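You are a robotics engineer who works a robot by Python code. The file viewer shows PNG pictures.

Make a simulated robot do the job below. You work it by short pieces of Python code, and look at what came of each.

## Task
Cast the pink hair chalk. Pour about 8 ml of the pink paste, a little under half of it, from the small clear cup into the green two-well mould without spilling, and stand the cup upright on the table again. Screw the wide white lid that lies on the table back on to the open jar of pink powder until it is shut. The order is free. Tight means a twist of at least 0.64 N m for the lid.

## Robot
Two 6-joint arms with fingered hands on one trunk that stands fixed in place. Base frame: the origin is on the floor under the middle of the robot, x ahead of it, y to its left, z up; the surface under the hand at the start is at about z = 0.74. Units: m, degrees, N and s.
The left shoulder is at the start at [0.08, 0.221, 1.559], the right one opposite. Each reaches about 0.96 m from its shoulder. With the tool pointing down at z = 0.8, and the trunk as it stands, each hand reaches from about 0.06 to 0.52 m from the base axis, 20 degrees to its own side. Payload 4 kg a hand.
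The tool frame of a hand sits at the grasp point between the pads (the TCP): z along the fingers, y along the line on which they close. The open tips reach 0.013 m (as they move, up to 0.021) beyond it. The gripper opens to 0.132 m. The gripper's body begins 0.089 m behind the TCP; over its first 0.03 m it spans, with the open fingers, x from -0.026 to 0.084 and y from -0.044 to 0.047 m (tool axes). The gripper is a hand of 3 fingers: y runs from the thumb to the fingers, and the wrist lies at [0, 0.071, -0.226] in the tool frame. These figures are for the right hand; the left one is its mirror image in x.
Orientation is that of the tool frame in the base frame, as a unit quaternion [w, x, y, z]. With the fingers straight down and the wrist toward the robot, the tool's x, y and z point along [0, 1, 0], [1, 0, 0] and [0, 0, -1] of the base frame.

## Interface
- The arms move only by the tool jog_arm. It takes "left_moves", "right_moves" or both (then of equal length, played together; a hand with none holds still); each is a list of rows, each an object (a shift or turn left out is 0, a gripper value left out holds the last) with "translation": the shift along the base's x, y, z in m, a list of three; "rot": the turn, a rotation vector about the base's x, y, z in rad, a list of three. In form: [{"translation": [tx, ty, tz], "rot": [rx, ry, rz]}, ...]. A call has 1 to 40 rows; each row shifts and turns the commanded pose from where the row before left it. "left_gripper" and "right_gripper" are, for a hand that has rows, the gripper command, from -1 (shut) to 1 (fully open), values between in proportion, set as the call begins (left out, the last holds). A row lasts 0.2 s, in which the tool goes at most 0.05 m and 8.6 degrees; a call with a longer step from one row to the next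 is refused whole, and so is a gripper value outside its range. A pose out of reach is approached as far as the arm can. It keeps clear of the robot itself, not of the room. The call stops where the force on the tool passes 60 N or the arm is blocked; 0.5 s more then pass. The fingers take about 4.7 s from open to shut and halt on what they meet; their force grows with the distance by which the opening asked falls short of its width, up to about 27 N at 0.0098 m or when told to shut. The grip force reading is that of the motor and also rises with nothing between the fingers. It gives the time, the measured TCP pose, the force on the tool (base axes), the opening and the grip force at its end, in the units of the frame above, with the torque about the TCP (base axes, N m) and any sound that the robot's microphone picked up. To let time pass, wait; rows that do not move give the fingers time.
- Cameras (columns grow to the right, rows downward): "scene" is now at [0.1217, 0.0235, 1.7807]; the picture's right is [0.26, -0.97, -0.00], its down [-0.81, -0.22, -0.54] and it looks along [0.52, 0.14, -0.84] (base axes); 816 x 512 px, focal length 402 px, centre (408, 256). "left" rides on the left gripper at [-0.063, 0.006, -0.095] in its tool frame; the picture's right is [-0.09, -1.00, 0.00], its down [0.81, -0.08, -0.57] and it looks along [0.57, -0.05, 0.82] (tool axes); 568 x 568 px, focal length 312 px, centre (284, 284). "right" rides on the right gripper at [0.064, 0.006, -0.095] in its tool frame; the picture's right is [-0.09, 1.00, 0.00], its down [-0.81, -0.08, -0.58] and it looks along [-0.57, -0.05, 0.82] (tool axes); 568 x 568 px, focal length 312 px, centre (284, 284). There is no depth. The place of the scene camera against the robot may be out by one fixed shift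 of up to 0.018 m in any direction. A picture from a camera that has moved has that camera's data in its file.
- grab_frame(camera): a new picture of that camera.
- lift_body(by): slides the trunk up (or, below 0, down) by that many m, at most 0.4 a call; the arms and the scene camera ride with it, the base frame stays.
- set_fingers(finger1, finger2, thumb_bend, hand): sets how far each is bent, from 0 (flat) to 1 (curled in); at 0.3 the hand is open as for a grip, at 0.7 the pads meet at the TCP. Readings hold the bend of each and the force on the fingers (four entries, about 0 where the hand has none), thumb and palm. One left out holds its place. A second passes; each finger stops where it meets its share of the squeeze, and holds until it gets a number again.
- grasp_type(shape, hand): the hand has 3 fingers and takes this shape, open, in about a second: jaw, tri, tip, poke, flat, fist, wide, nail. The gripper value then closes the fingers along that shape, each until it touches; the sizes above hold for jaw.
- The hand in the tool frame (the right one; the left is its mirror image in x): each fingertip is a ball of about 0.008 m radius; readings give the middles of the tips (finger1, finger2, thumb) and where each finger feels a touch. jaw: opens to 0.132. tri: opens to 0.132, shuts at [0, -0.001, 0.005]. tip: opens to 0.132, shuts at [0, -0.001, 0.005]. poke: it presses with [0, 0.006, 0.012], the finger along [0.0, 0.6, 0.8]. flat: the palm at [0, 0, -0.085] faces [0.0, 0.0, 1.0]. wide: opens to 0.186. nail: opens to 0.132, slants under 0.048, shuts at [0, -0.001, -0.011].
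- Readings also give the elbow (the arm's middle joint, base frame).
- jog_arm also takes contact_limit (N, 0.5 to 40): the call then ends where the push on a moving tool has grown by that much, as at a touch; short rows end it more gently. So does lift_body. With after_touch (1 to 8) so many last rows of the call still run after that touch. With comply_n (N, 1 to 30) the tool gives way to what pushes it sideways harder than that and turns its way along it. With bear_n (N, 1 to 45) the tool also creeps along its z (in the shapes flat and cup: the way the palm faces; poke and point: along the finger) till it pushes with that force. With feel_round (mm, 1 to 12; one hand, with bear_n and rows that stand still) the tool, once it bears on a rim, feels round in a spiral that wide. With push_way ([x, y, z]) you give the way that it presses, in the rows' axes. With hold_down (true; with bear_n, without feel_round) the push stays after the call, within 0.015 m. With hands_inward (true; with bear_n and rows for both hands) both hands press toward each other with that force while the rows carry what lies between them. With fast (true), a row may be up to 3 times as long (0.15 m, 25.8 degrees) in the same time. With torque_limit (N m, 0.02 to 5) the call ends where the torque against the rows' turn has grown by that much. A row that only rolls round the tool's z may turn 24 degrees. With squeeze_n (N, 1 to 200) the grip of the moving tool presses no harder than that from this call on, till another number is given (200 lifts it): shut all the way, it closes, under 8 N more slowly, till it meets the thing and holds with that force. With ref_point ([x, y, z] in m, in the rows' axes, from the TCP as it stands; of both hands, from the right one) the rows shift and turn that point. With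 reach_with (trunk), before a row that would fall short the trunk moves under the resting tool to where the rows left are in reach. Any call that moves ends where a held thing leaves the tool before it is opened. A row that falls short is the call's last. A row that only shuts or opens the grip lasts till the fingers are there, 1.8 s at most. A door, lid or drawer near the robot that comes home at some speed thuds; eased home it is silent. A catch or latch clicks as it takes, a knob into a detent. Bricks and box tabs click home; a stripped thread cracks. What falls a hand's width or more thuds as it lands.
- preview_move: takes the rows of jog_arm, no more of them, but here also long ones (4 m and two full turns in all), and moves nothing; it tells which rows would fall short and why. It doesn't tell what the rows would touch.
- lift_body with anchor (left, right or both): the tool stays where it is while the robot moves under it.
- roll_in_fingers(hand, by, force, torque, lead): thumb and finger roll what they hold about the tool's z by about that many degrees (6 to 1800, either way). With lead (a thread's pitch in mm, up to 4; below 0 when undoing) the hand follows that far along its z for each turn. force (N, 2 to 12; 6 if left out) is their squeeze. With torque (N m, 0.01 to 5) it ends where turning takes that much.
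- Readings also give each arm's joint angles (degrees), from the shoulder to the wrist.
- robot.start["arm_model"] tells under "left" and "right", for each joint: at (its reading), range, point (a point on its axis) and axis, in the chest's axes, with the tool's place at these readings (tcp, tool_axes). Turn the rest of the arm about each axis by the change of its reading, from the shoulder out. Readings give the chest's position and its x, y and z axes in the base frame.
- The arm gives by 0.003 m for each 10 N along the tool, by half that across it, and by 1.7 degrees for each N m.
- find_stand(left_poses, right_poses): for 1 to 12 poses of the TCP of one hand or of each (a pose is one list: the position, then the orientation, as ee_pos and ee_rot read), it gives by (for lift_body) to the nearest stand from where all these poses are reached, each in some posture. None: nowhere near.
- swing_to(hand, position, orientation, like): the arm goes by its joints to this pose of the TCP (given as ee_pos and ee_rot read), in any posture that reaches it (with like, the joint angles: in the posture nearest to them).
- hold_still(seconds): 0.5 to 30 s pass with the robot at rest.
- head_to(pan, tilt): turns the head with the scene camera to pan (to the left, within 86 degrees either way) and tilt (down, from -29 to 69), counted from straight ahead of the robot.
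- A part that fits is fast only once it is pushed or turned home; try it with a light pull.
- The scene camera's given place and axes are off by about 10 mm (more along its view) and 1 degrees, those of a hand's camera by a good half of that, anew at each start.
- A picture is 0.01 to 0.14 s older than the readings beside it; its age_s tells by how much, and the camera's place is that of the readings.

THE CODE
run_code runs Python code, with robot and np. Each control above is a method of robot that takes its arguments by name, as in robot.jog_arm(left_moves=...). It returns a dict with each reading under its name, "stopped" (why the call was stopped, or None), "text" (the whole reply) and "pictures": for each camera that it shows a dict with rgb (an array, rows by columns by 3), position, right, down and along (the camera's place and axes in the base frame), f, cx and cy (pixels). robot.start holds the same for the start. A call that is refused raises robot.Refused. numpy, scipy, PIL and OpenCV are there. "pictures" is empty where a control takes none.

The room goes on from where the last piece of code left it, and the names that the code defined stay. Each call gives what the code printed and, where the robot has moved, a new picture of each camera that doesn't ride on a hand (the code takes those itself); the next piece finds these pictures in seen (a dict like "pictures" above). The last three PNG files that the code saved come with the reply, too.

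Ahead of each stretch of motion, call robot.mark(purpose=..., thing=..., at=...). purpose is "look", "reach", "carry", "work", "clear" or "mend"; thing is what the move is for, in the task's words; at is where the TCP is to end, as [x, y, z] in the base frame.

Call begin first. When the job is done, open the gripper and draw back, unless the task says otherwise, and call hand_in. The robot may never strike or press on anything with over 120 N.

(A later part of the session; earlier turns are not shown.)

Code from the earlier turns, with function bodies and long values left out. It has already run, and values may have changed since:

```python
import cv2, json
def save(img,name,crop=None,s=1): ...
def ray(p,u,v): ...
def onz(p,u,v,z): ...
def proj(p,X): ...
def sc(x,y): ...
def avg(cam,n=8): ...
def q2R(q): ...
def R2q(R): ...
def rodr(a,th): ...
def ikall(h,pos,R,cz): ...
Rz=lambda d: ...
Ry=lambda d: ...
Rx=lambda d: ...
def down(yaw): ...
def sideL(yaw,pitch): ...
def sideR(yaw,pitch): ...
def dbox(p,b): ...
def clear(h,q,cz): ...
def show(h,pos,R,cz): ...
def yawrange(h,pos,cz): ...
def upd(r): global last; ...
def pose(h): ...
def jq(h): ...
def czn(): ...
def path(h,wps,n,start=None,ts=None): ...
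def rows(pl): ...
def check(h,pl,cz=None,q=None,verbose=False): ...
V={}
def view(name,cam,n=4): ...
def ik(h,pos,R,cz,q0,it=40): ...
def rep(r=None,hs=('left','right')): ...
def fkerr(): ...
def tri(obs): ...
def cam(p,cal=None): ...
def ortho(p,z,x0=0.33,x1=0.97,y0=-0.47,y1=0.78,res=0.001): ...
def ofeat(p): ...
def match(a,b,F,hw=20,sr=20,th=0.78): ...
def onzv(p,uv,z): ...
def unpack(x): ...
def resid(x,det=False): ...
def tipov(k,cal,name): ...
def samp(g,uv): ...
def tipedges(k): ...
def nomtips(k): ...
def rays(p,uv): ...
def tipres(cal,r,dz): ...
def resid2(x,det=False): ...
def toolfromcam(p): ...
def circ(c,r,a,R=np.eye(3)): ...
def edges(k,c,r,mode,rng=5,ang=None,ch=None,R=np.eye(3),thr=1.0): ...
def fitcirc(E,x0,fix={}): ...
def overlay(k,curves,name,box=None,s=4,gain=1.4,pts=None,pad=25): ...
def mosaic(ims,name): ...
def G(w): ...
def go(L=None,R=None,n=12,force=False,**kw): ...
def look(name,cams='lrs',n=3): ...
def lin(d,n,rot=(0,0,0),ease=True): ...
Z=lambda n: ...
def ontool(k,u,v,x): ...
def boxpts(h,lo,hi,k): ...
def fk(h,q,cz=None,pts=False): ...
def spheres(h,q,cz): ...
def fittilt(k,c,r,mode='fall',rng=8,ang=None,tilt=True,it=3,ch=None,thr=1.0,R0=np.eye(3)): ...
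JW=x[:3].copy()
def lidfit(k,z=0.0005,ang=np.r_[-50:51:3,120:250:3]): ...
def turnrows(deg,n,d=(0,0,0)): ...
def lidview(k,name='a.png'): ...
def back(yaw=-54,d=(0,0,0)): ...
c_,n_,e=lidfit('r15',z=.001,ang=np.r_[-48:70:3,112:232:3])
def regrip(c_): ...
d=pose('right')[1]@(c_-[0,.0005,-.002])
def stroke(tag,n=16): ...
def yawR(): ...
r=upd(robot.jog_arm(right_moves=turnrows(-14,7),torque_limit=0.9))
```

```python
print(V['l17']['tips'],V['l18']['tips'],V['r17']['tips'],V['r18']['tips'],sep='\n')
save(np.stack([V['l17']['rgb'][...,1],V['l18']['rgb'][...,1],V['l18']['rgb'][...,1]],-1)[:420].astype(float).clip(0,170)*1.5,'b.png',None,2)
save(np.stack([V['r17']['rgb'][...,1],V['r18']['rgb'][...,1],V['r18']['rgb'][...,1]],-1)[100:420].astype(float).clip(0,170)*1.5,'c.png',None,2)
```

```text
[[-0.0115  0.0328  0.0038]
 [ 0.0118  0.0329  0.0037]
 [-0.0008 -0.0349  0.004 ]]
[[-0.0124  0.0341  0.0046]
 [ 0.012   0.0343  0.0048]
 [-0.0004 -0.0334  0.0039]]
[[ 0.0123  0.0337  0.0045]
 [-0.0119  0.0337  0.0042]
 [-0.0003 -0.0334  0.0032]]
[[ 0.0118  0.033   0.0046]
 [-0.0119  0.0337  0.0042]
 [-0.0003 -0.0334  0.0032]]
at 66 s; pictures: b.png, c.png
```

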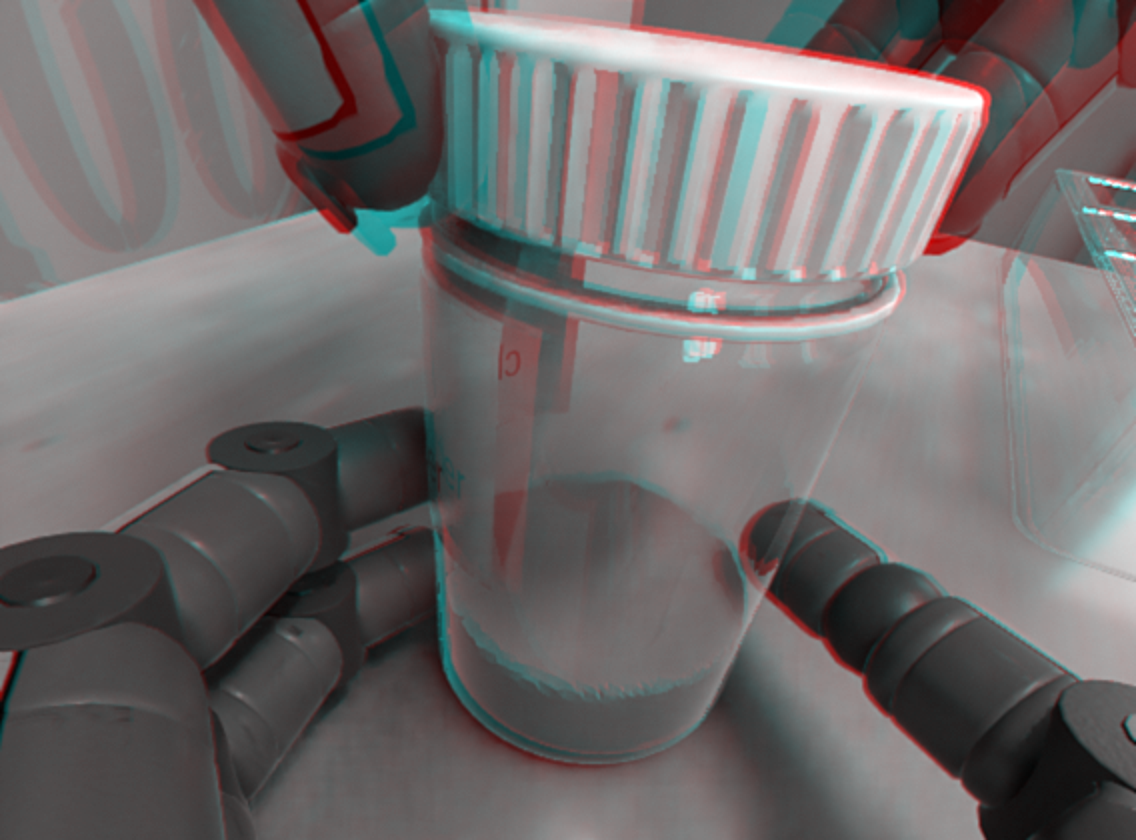

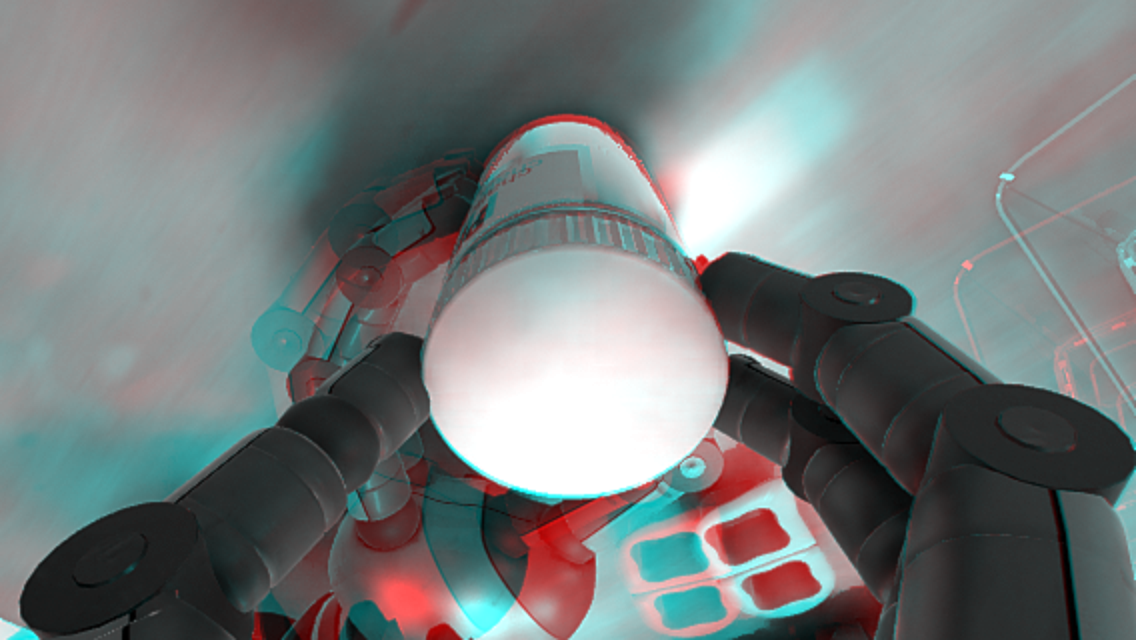

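```python
r=upd(robot.jog_arm(right_moves=lin([0,0,-.004],3)+Z(2),left_moves=lin([0,0,-.0007],3)+Z(2),left_gripper=-1,right_gripper=-1,squeeze_n=200));rep(r);print(yawR())
look('19','rl',n=3);lidview('l19')
print(lidfit('r18',z=-.001,ang=np.r_[-48:70:3,112:232:3]),lidfit('r19',z=-.001,ang=np.r_[-48:70:3,112:232:3]))
```

```text
t 67.5 stopped None cz 1.2096
  left [0.7096, -0.0277, 0.7727] [0.543, 0.408, 0.648, -0.344] F [1.8, -0.8, -1.6] T [-0.01, 0.06, -0.51] w 0.0508 g 27.1 ff [13.0, 12.4, 0.0, 0.0, 24.0, 0.0] q [-1.7, 44.7, 0.0, 24.4, 78.2, -99.6, -16.4]
  right [0.7161, -0.0325, 0.8336] [0.003, 0.936, -0.351, 0.001] F [-2.3, -1.0, 8.0] T [-0.13, 0.16, 0.49] w 0.05 g 26.7 ff [13.6, 14.9, 0.1, 0.0, 23.9, 0.1] q [-13.1, 41.2, 0.0, 73.7, 22.1, -81.3, 147.4]
   > left_mean force: [1.39, 0.17, -3.3]
   > left_touch: [[-0.0126, 0.0294, 0.0055], [0.0114, 0.0295, 0.0065], [-0.0001, -0.0269, 0.0031]]
   > right_mean force: [-3.05, -0.75, 7.69]
   > right_touch: [[0.0096, 0.0269, 0.006], [-0.0113, 0.029, 0.0051], [-0.0014, -0.0275, 0.0028]]
   > left joints allow a turn about the tool's z of: [170.0, -10.0]
   > right joints allow a turn about the tool's z of: [20.0, -90.0]
-131.1126512343897
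  right tcp by cam [ 0.7151 -0.0298  0.8336]
  left tcp by cam [ 0.7099 -0.028   0.7724]
(array([-0.0019,  0.0012, -0.0024]), array([ 0.0262,  0.0234, -0.9994]), np.float64(0.7909418708223689)) (array([-0.0013,  0.0017, -0.0035]), array([ 0.024 ,  0.0391, -0.9989]), np.float64(0.649785273006756))
at 68 s; pictures: scene, a.png
```

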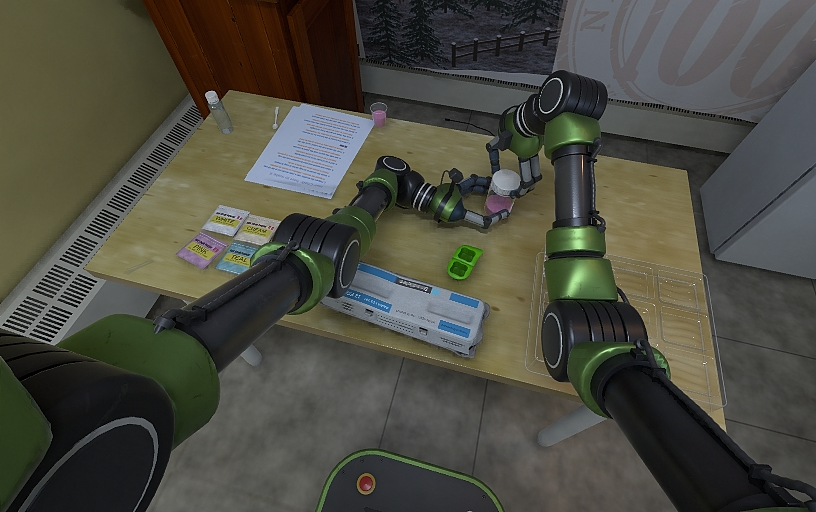

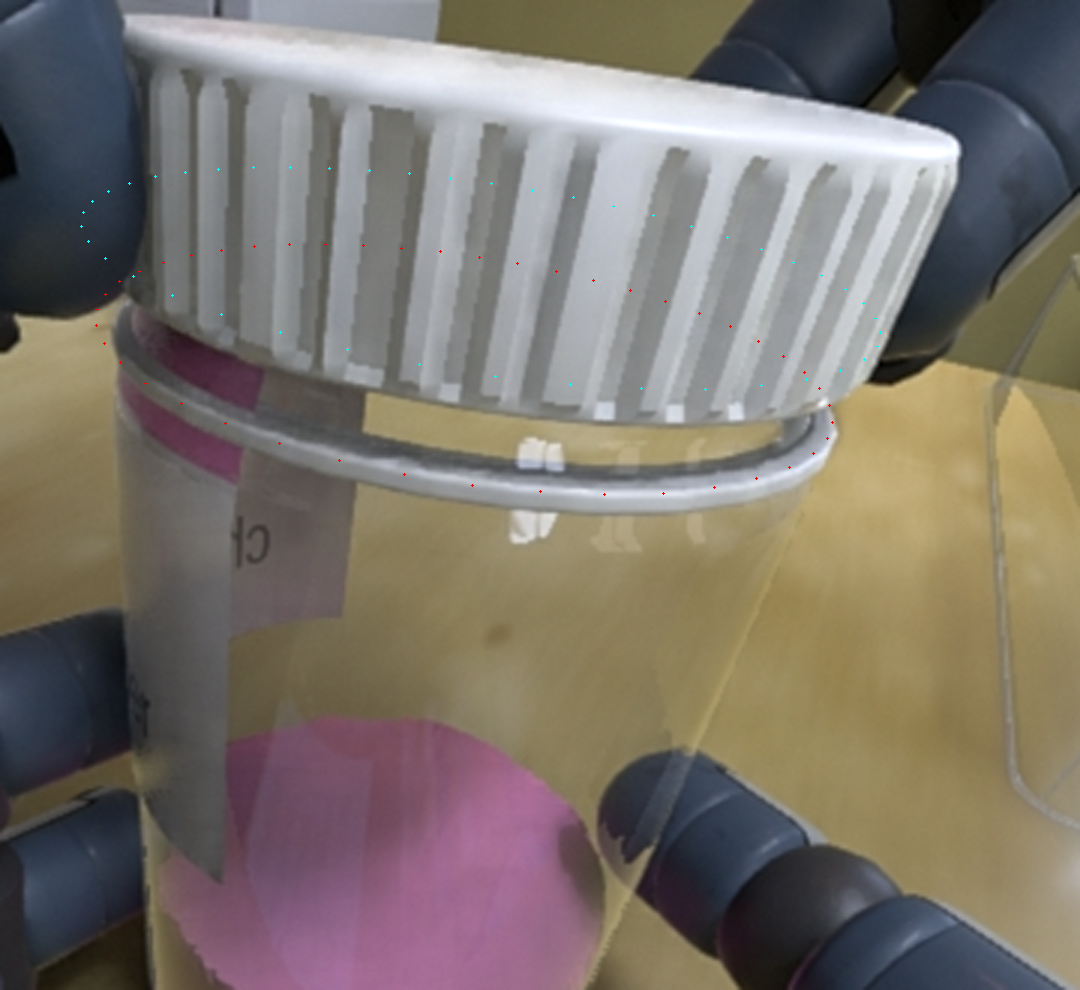

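```python
r=upd(robot.jog_arm(right_moves=lin([0,0,-.003],1)+turnrows(-7,4,(0,0,-.002)),torque_limit=0.5));rep(r);print(yawR())
look('20','rl',n=3);lidview('l20')
print(lidfit('r20',z=-.003,ang=np.r_[-48:70:3,112:232:3]))
def diffv(a,b,name,box,s=2): save(np.stack([V[a]['rgb'][...,1],V[b]['rgb'][...,1],V[b]['rgb'][...,1]],-1).astype(float).clip(0,200)*1.27,name,box,s)
diffv('l19','l20','b.png',(0,0,568,420));diffv('r19','r20','c.png',(160,130,420,380),4)
```

```text
t 69.1 stopped None cz 1.2095
  left [0.7093, -0.0276, 0.7726] [0.543, 0.409, 0.648, -0.344] F [3.3, 0.1, -4.0] T [-0.05, 0.02, -0.58] w 0.0507 g 27.3 ff [13.2, 13.2, 0.0, 0.0, 23.5, 0.1] q [-1.7, 44.7, 0.0, 24.3, 78.0, -99.6, -16.4]
  right [0.7165, -0.0326, 0.833] [0.004, 0.914, -0.405, -0.002] F [-2.8, 0.6, 14.1] T [-0.12, 0.19, 0.63] w 0.05 g 26.9 ff [13.7, 15.7, 0.0, 0.1, 25.2, 0.0] q [-13.7, 40.6, 0.0, 74.4, 17.9, -79.5, 153.9]
   > left_touch: [[-0.0113, 0.0284, 0.0053], [0.012, 0.0288, 0.0057], [-0.0002, -0.0275, 0.0028]]
   > right_touch: [[0.0103, 0.026, 0.0039], [-0.011, 0.0288, 0.0037], [-0.0008, -0.0269, 0.0028]]
   > right joints allow a turn about the tool's z of: [10.0, -100.0]
-137.7968491719182
  right tcp by cam [ 0.7151 -0.0314  0.8327]
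  left tcp by cam [ 0.7097 -0.0279  0.7723]
(array([ 0.0024,  0.0017, -0.007 ]), array([ 0.0978,  0.0407, -0.9944]), np.float64(0.7323687543613067))
at 69 s; pictures: scene, a.png, b.png, c.png
```

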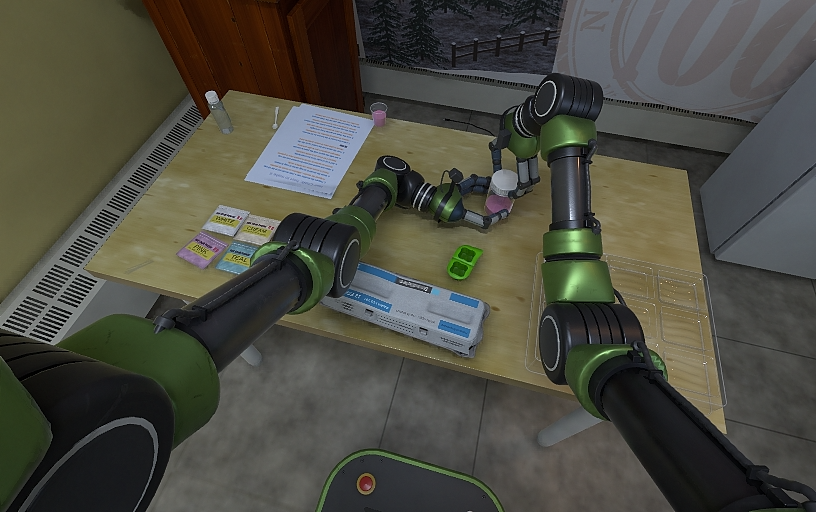

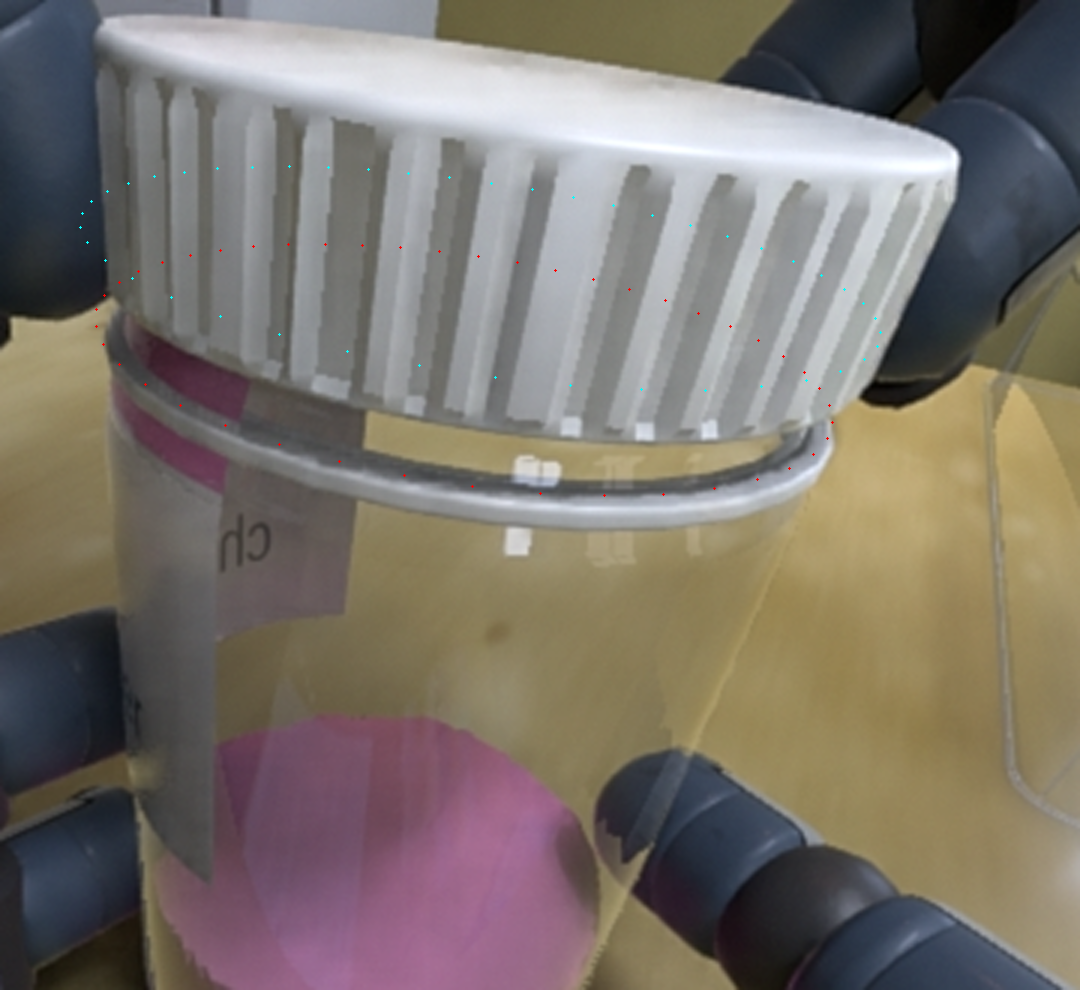

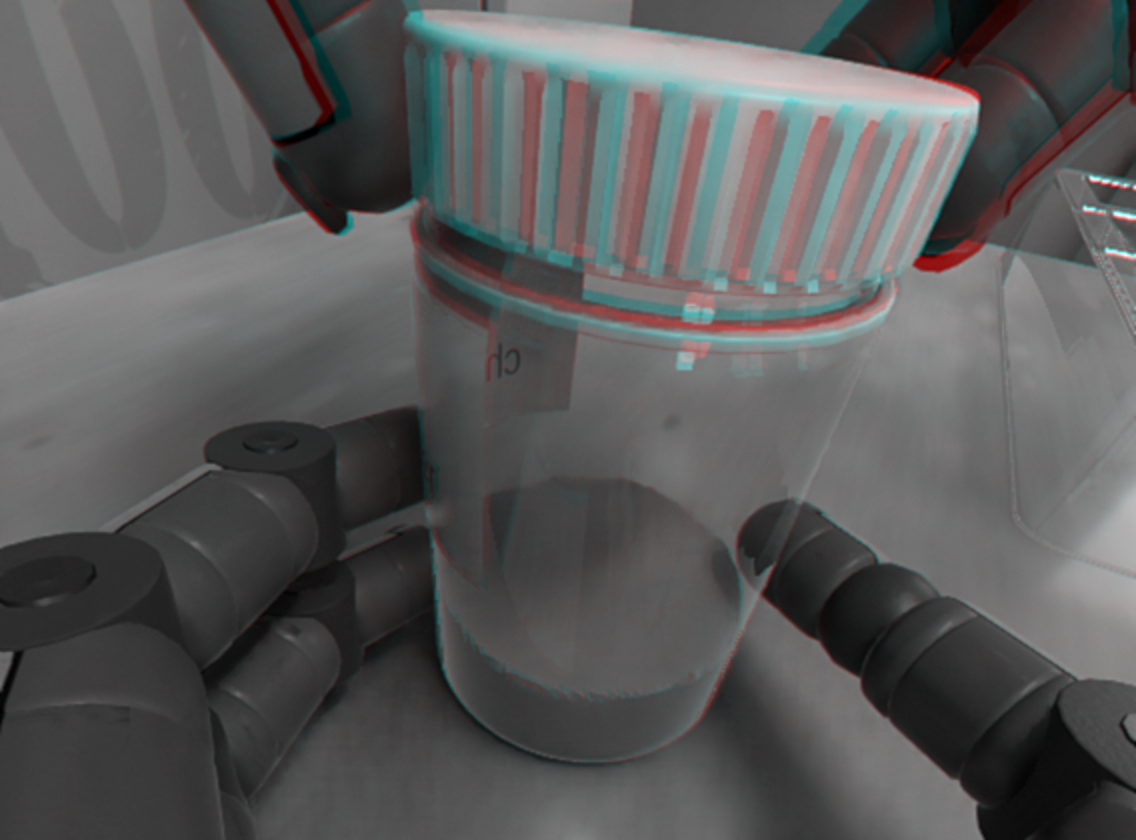

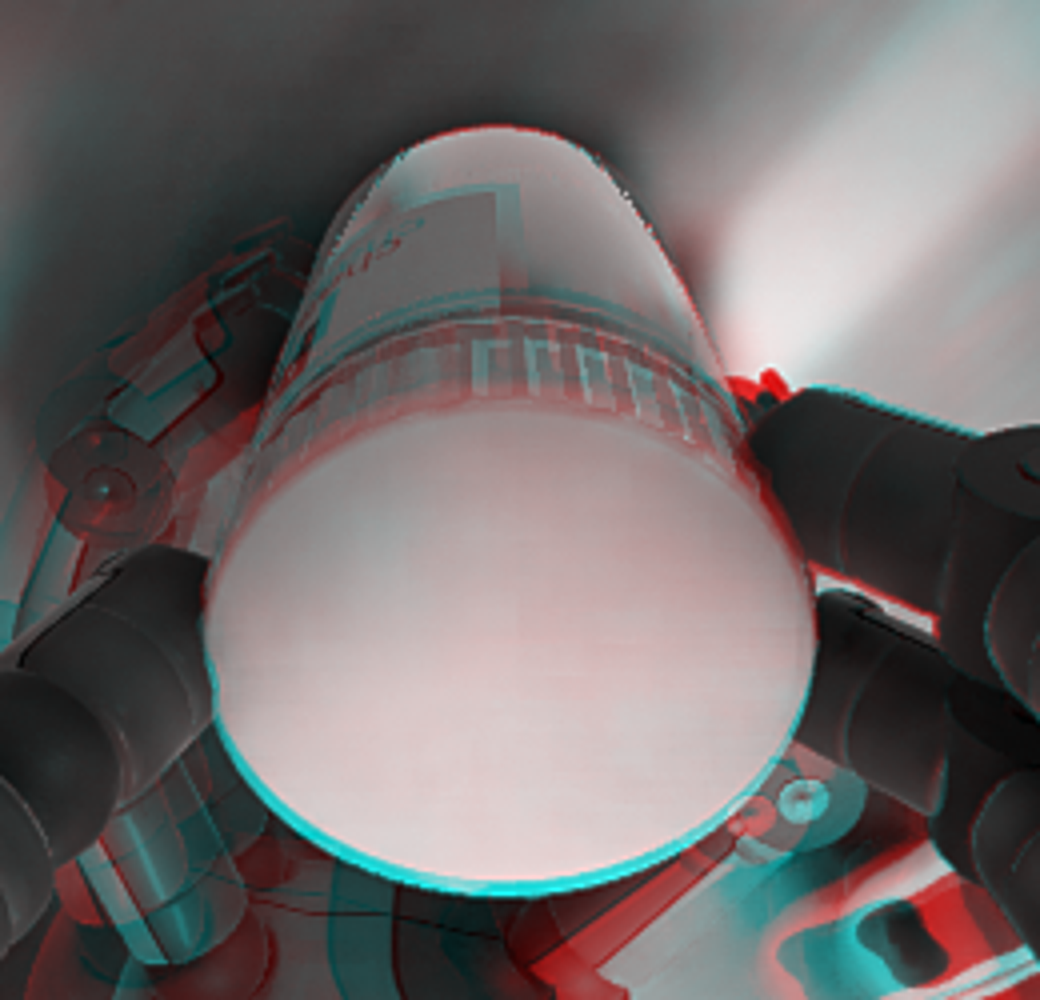

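```python
def meanft(n=12):
    rs=[robot.grab_frame(camera='left') for i in range(n)]
    if 'right_torque' not in rs[0]: print(rs[0].keys(),rs[0]['text']);return
    for k in['left_ft_force','left_torque','right_ft_force','right_torque']:
        a=np.array([r[k] for r in rs]);print(k,a.mean(0),a.std(0))
    print(rs[0]['t'],rs[-1]['t'])
meanft()
def unwrap(k,c,n,r0=.0262,r1=.0288):
    p=cam(V[k]);a=p['position']-c;a-=n*(a@n);a/=np.linalg.norm(a);b=np.cross(n,a);th=np.radians(np.arange(-65,65,.1));out=[]
    for h in np.arange(.018,-.012,-.0002):
        r=r1 if h>.003 else r0;uv=proj(p,c+n*h+r*(np.outer(np.cos(th),a)+np.outer(np.sin(th),b)));out.append(np.stack([samp(p['rgb'][...,i].astype(float),uv) for i in range(3)],-1))
    return np.array(out)
def jarpose(k):
    # from the lid's silhouette and the jar's walls: coarse fit on the ring
    p=V[k];x,e=fittilt(k,JW+p['tp']-V['l10']['tp'],.0275,'peak',12,tilt=False,ang=np.arange(50,190,3));return x[:3]
ims=[]
for k in['l17','l18','l19','l20']:
    c=jarpose(k);print(k,c);ims.append(unwrap(k,c,np.array([0,0,1.])))
save(np.clip(np.vstack(ims)*1.5,0,255),'a.png')
```

```text
dict_keys(['stopped', 'text', 'taken', 'pictures']) taken
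l17 [ 0.7118 -0.0306  0.8211]
l18 [ 0.7097 -0.0258  0.8223]
l19 [ 0.711  -0.0276  0.8224]
l20 [ 0.7108 -0.0275  0.8214]
at 69 s; pictures: a.png
```

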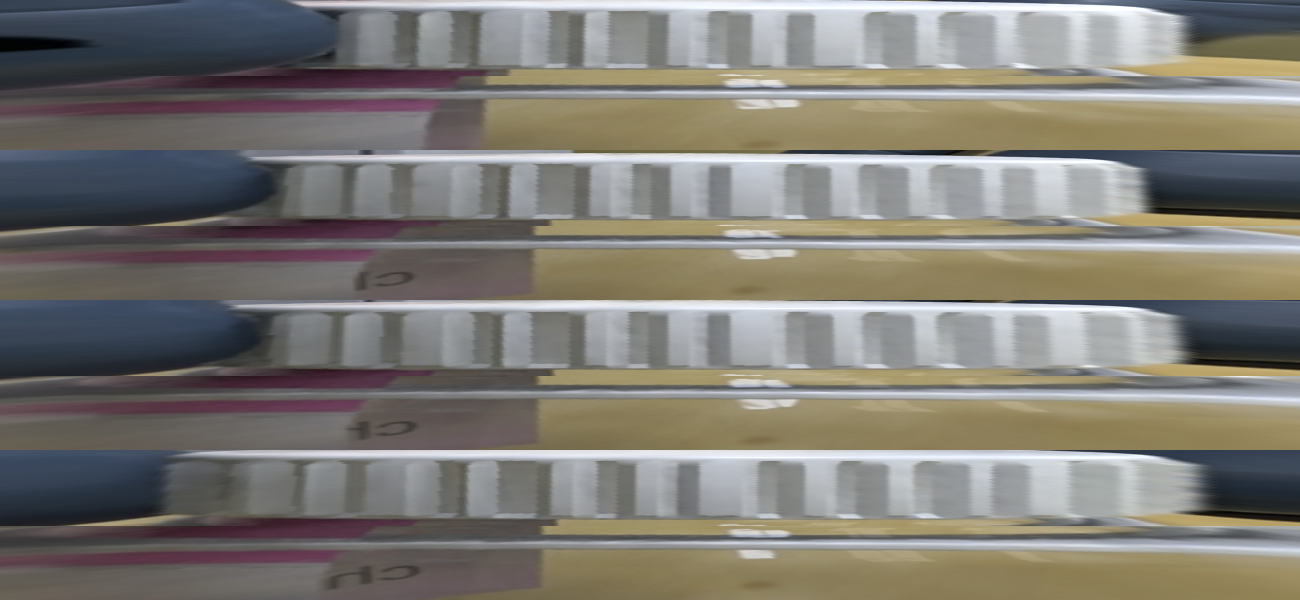

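```python
r=upd(robot.jog_arm(left_moves=lin([0,0,-.0025],2)+Z(2),right_moves=lin([-.0007,0,0],2)+Z(2)));rep(r)
```

```text
t 70.3 stopped None cz 1.2097
  left [0.7099, -0.0267, 0.771] [0.544, 0.408, 0.646, -0.345] F [1.8, -0.8, 2.0] T [-0.05, 0.02, -0.59] w 0.0507 g 27.0 ff [12.8, 12.9, 0.0, 0.0, 24.6, 0.0] q [-1.6, 45.3, 0.0, 22.9, 78.0, -99.5, -17.3]
  right [0.7154, -0.0329, 0.8312] [0.003, 0.914, -0.406, 0.0] F [1.3, 0.3, 13.1] T [-0.16, 0.23, 0.62] w 0.05 g 27.0 ff [14.0, 15.0, 0.0, 0.0, 27.1, 0.0] q [-13.8, 40.4, 0.0, 74.7, 17.8, -79.3, 154.1]
   > left_mean force: [1.19, -0.18, 0.7]
   > left_touch: [[-0.0114, 0.0296, 0.0054], [0.0122, 0.0296, 0.0058], [0.0006, -0.0271, 0.0033]]
   > right_mean force: [0.42, 0.1, 13.08]
   > right_touch: [[0.01, 0.0263, 0.0037], [-0.0116, 0.0289, 0.0033], [-0.0012, -0.027, 0.0033]]
   > left joints allow a turn about the tool's z of: [170.0, 0.0]
   > right joints allow a turn about the tool's z of: [10.0, -100.0]
at 70 s; pictures: scene
```

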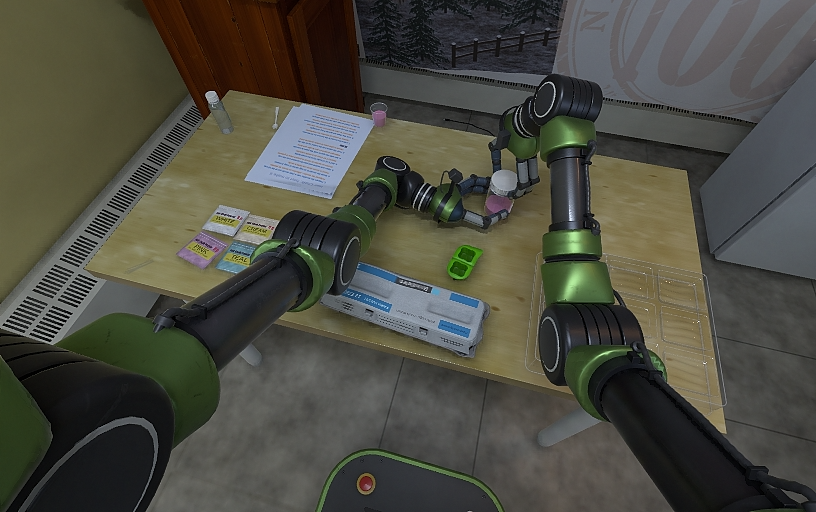

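```python
look('21','rl',n=3)
Lr=lin([0,0,-.002],3,ease=False);Rr=turnrows(-9,3)
print(robot.preview_move(left_moves=Lr,right_moves=Rr)['text'])
r=upd(robot.jog_arm(left_moves=Lr,right_moves=Rr,torque_limit=0.45));rep(r);print(yawR())
look('22','rl',n=3);diffv('l21','l22','b.png',(0,0,568,420));diffv('r21','r22','c.png',(160,130,420,380),4)
ims=[]
for k in['l19','l20','l21','l22']:
    c=jarpose(k);print(k,c);ims.append(unwrap(k,c,np.array([0,0,1.])))
save(np.clip(np.vstack(ims)*1.5,0,255),'a.png')
```

```text
right tcp by cam [ 0.7141 -0.0304  0.8323]
  left tcp by cam [ 0.7097 -0.0263  0.7714]
every row is in reach
left fingertips at the last pose, as now bent (base frame): [[0.745, -0.019, 0.777], [0.743, -0.016, 0.754], [0.684, -0.045, 0.766]]
right fingertips at the last pose, as now bent (base frame): [[0.696, -0.059, 0.821], [0.681, -0.041, 0.821], [0.744, -0.015, 0.822]]
t 71.4 stopped None cz 1.2097
  left [0.7095, -0.0268, 0.7707] [0.544, 0.409, 0.645, -0.346] F [3.1, -0.8, 4.1] T [-0.02, 0.02, -0.73] w 0.0507 g 27.0 ff [13.2, 14.0, 0.0, 0.1, 25.0, 0.0] q [-1.6, 45.8, 0.0, 21.8, 77.8, -99.6, -18.0]
  right [0.7161, -0.0325, 0.8329] [0.003, 0.881, -0.472, 0.002] F [0.3, -2.3, 11.9] T [-0.18, 0.29, 0.79] w 0.05 g 27.2 ff [14.7, 15.7, 0.1, 0.0, 26.4, 0.0] q [-14.7, 39.7, 0.0, 76.0, 12.0, -77.6, 162.5]
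   > left_touch: [[-0.0114, 0.0289, 0.0048], [0.0121, 0.029, 0.0047], [-0.0003, -0.0268, 0.0026]]
   > right_touch: [[0.0102, 0.026, 0.0044], [-0.0106, 0.0292, 0.0042], [0.0001, -0.0268, 0.0035]]
   > left joints allow a turn about the tool's z of: [170.0, 0.0]
   > right joints allow a turn about the tool's z of: [0.0, -110.0]
-146.3614096615314
  right tcp by cam [ 0.7137 -0.0322  0.8322]
  left tcp by cam [ 0.7093 -0.0264  0.7711]
l19 [ 0.711  -0.0276  0.8224]
l20 [ 0.7108 -0.0275  0.8214]
l21 [ 0.7106 -0.0266  0.8201]
l22 [ 0.7107 -0.0264  0.82  ]
at 71 s; pictures: scene, b.png, c.png, a.png
```

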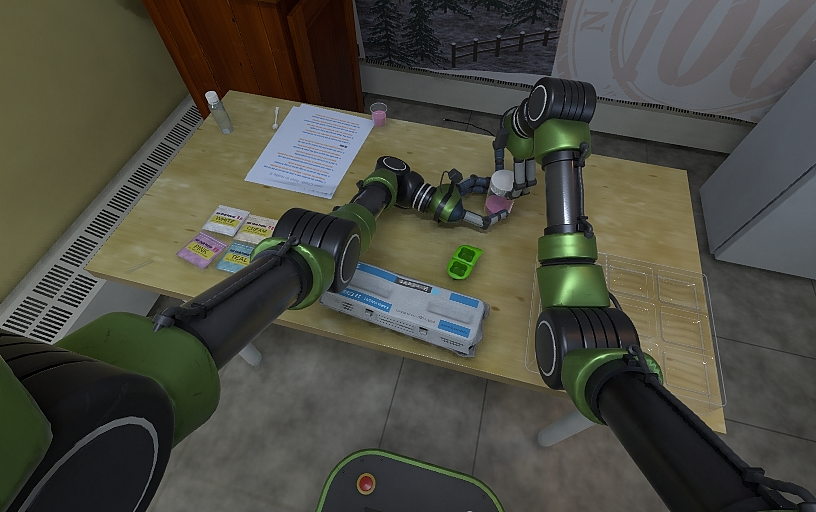

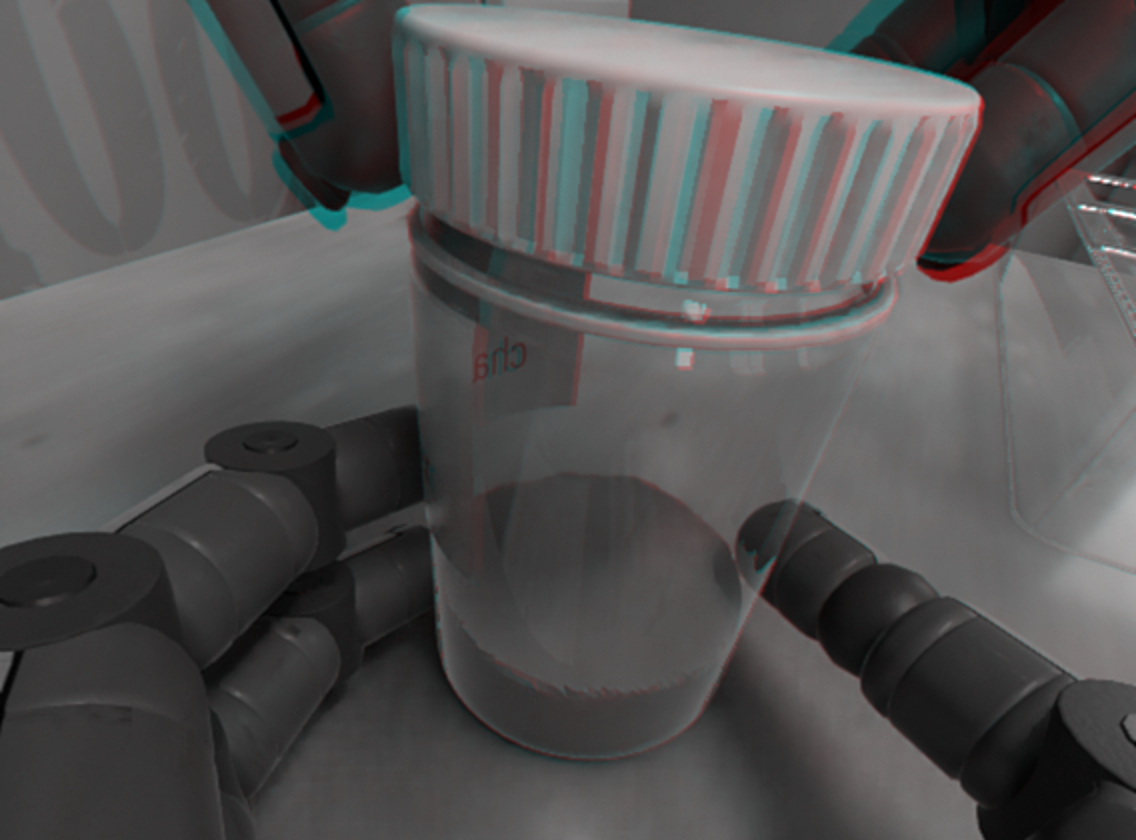

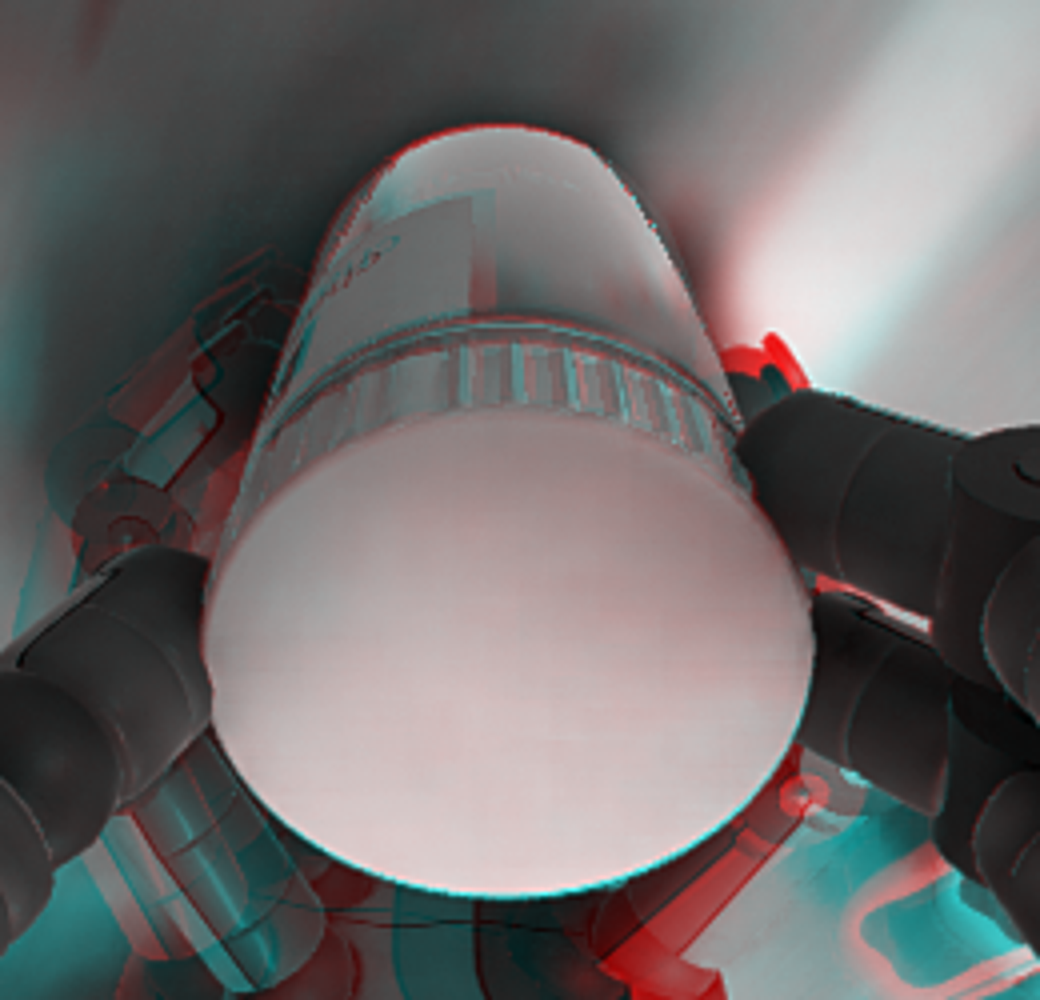

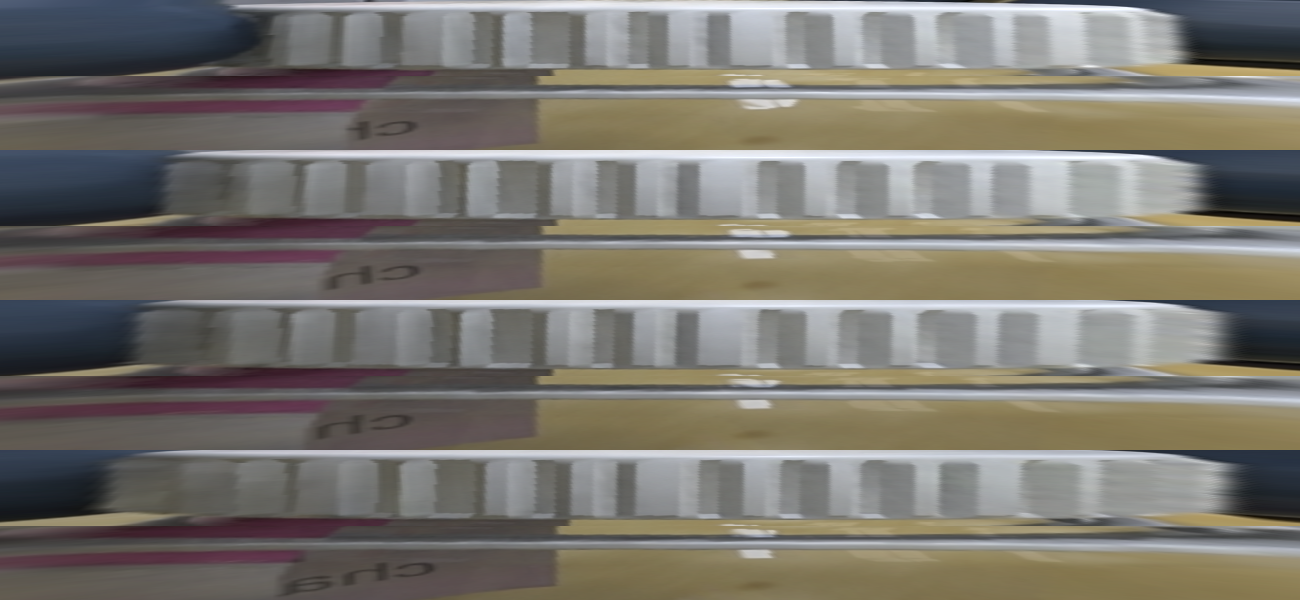

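```python
look('22','s',n=10)
mosaic([cv2.resize(V['s22']['rgb'][95:140,360:400],None,fx=16,fy=16,interpolation=cv2.INTER_CUBIC),cv2.resize(V['s0']['rgb'][185:230,365:405],None,fx=16,fy=16,interpolation=cv2.INTER_CUBIC)],'a.png')
def crop(k,box,s,g=1.3): return cv2.resize(np.clip(V[k]['rgb'][box[1]:box[3],box[0]:box[2]]*float(g),0,255).astype(np.uint8),None,fx=s,fy=s,interpolation=cv2.INTER_CUBIC)
mosaic([crop('r5',(230,430,320,540),7,1.7),crop('r4',(230,385,320,495),7,1.7)],'b.png')
mosaic([crop('r3',(255,255,330,340),8,1.5),crop('l3',(430,480,515,568),8,1.7)],'c.png')
```

```text
at 71 s; pictures: a.png, b.png, c.png
```

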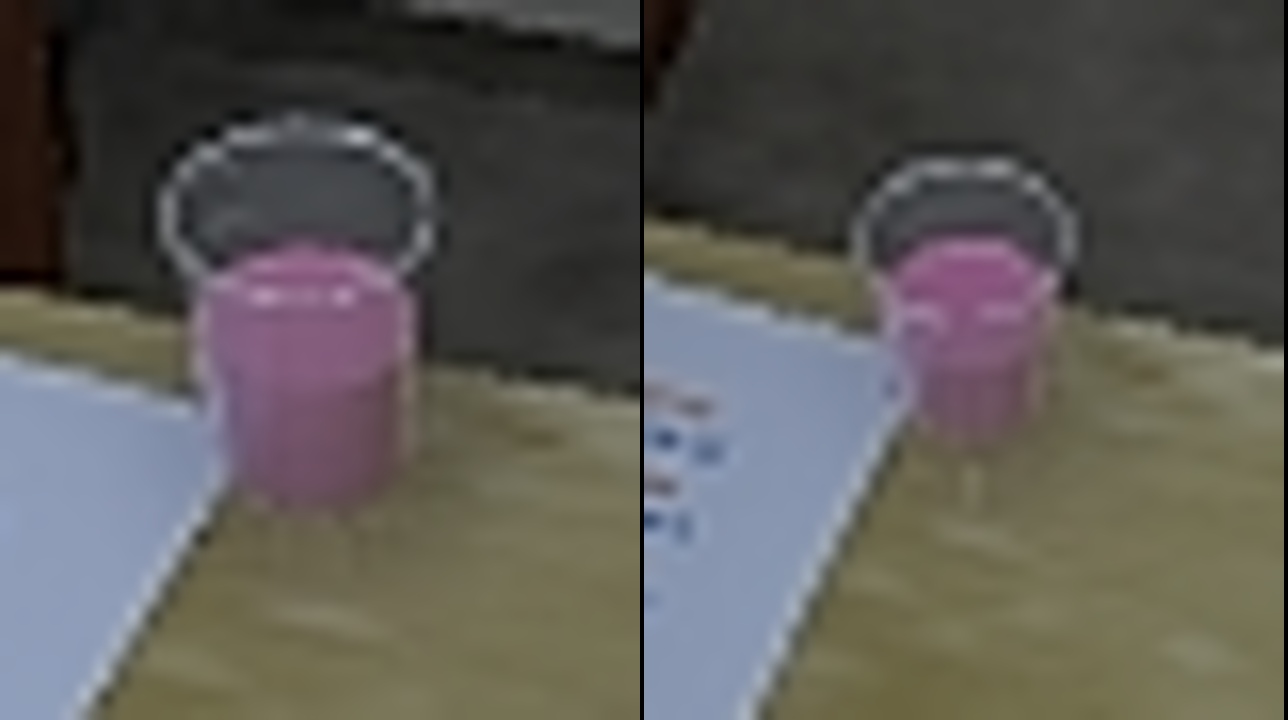

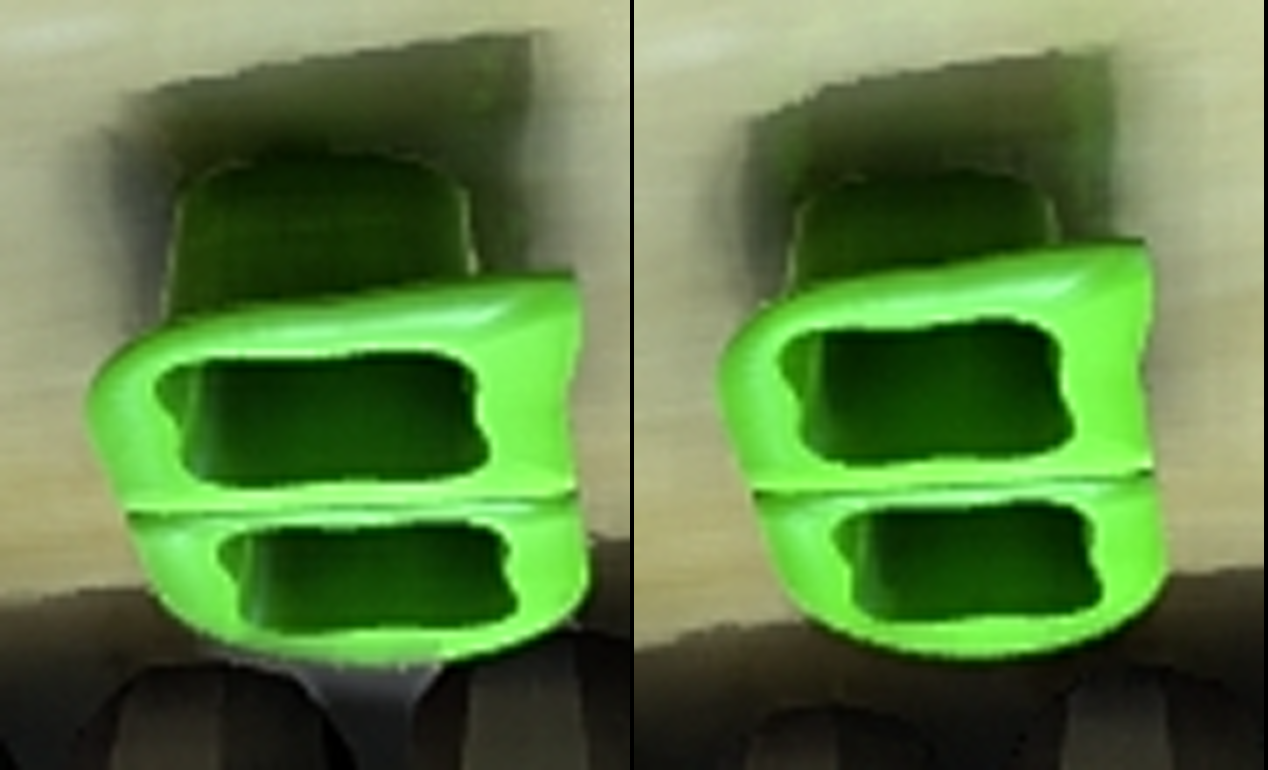

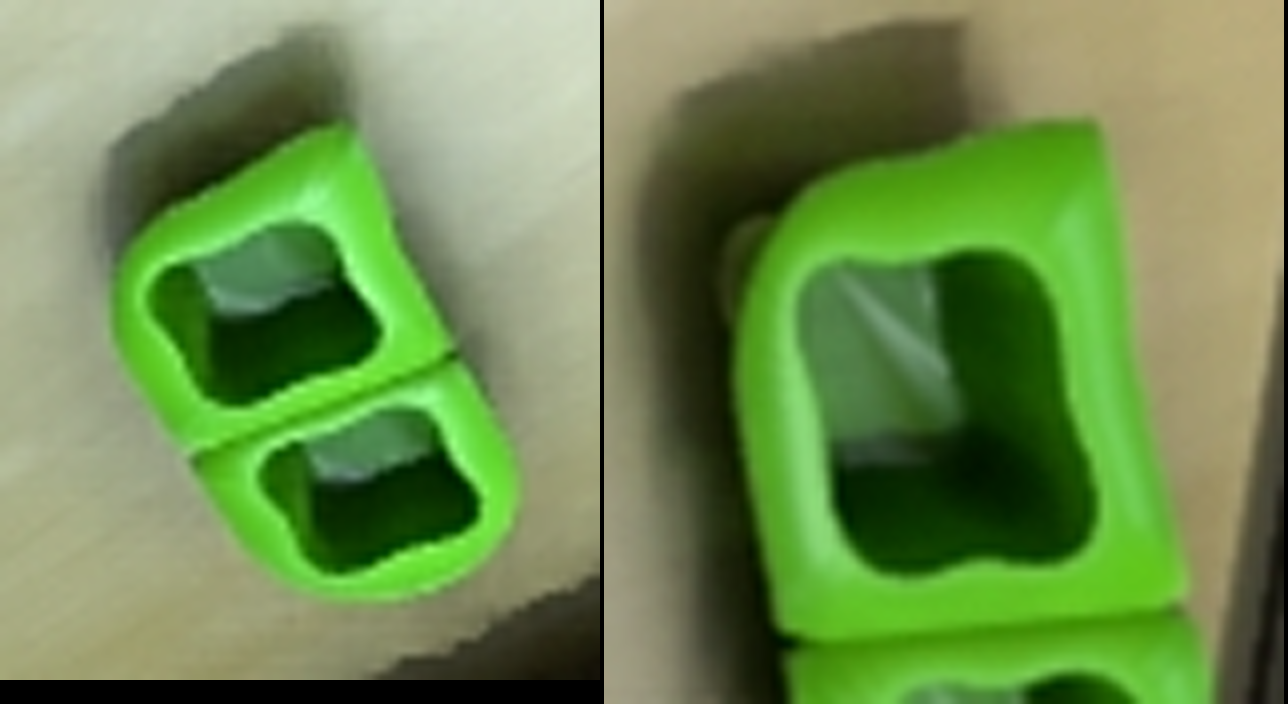

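```python
def wells(k,z=.768):
    p=cam(V[k]);o=ortho(p,z,.49,.61,-.04,.07,.00025).astype(float)
    g=o[...,1]-.5*(o[...,0]+o[...,2]);br=(g>.45*np.percentile(g,97))&(o[...,1]>.62*np.percentile(o[...,1][g>30],85))
    n,lab,stt,cen=cv2.connectedComponentsWithStats((~br).astype(np.uint8));out=[]
    for i in range(1,n):
        if 4000<stt[i,4]<20000:
            X=np.array([.61-cen[i,1]*.00025,.07-cen[i,0]*.00025,z]);out.append((X,stt[i,4]*.0625,proj(p,X)))
    return sorted(out,key=lambda t:-t[0][0]),o
W={k:wells(k) for k in['r3','r4','r5','l3','s22','s0','r18']}
for k in W:print(k,[(w[0],w[1]) for w in W[k][0]])
for j in(0,1):print(tri([(cam(V[k]),*W[k][0][j][2]) for k in W if len(W[k][0])==2]))
mosaic([np.clip(W[k][1]*1.4,0,255) for k in['r3','l3','s22']],'a.png')
c0=tri([(cam(V['s22']),360+298/16,95+215/16),(cam(V['s0']),365+(965-644)/16,185+243/16)]);print('cup rim',c0)
for k,u0,u1 in[('s22',360+167/16,360+428/16),('s0',365+(860-644)/16,365+(1070-644)/16)]:
    p=cam(V[k]);print('dia',(u1-u0)/p['f']*((c0[0]-p['position'])@p['along']))
print('paste top',tri([(cam(V['s22']),360+305/16,95+312/16),(cam(V['s0']),365+(968-644)/16,185+303/16)]))
print('paste bottom front',tri([(cam(V['s22']),360+315/16,95+510/16),(cam(V['s0']),365+(972-644)/16,185+452/16)]))
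```

```text
r3 [(array([0.5713, 0.0112, 0.768 ]), np.float64(705.9375)), (array([0.5355, 0.0202, 0.768 ]), np.float64(701.5))]
r4 [(array([0.5814, 0.009 , 0.768 ]), np.float64(682.75)), (array([0.5471, 0.0176, 0.768 ]), np.float64(682.6875))]
r5 [(array([0.5886, 0.0062, 0.768 ]), np.float64(634.3125)), (array([0.5554, 0.0145, 0.768 ]), np.float64(636.25))]
l3 [(array([0.5691, 0.0156, 0.768 ]), np.float64(677.5))]
s22 [(array([0.5614, 0.0145, 0.768 ]), np.float64(700.0)), (array([0.5252, 0.0237, 0.768 ]), np.float64(689.8125))]
s0 [(array([0.5637, 0.0146, 0.768 ]), np.float64(671.125)), (array([0.5272, 0.0236, 0.768 ]), np.float64(675.5))]
r18 [(array([0.577 , 0.0107, 0.768 ]), np.float64(712.6875)), (array([0.5419, 0.0195, 0.768 ]), np.float64(710.625))]
(array([0.5672, 0.0148, 0.7596]), [0.0006, 0.0002, 0.0007, 0.0004, 0.0004, 0.0007])
(array([0.5304, 0.024 , 0.7596]), [0.0007, 0.0001, 0.0007, 0.0003, 0.0004, 0.0006])
cup rim (array([0.9254, 0.3053, 0.7825]), [0.0002, 0.0002])
dia 0.04084521818791706
dia 0.04237053211542535
paste top (array([0.9242, 0.3049, 0.7653]), [0.0001, 0.0001])
paste bottom front (array([0.9027, 0.2983, 0.745 ]), [0.0003, 0.0003])
at 71 s; pictures: a.png
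```

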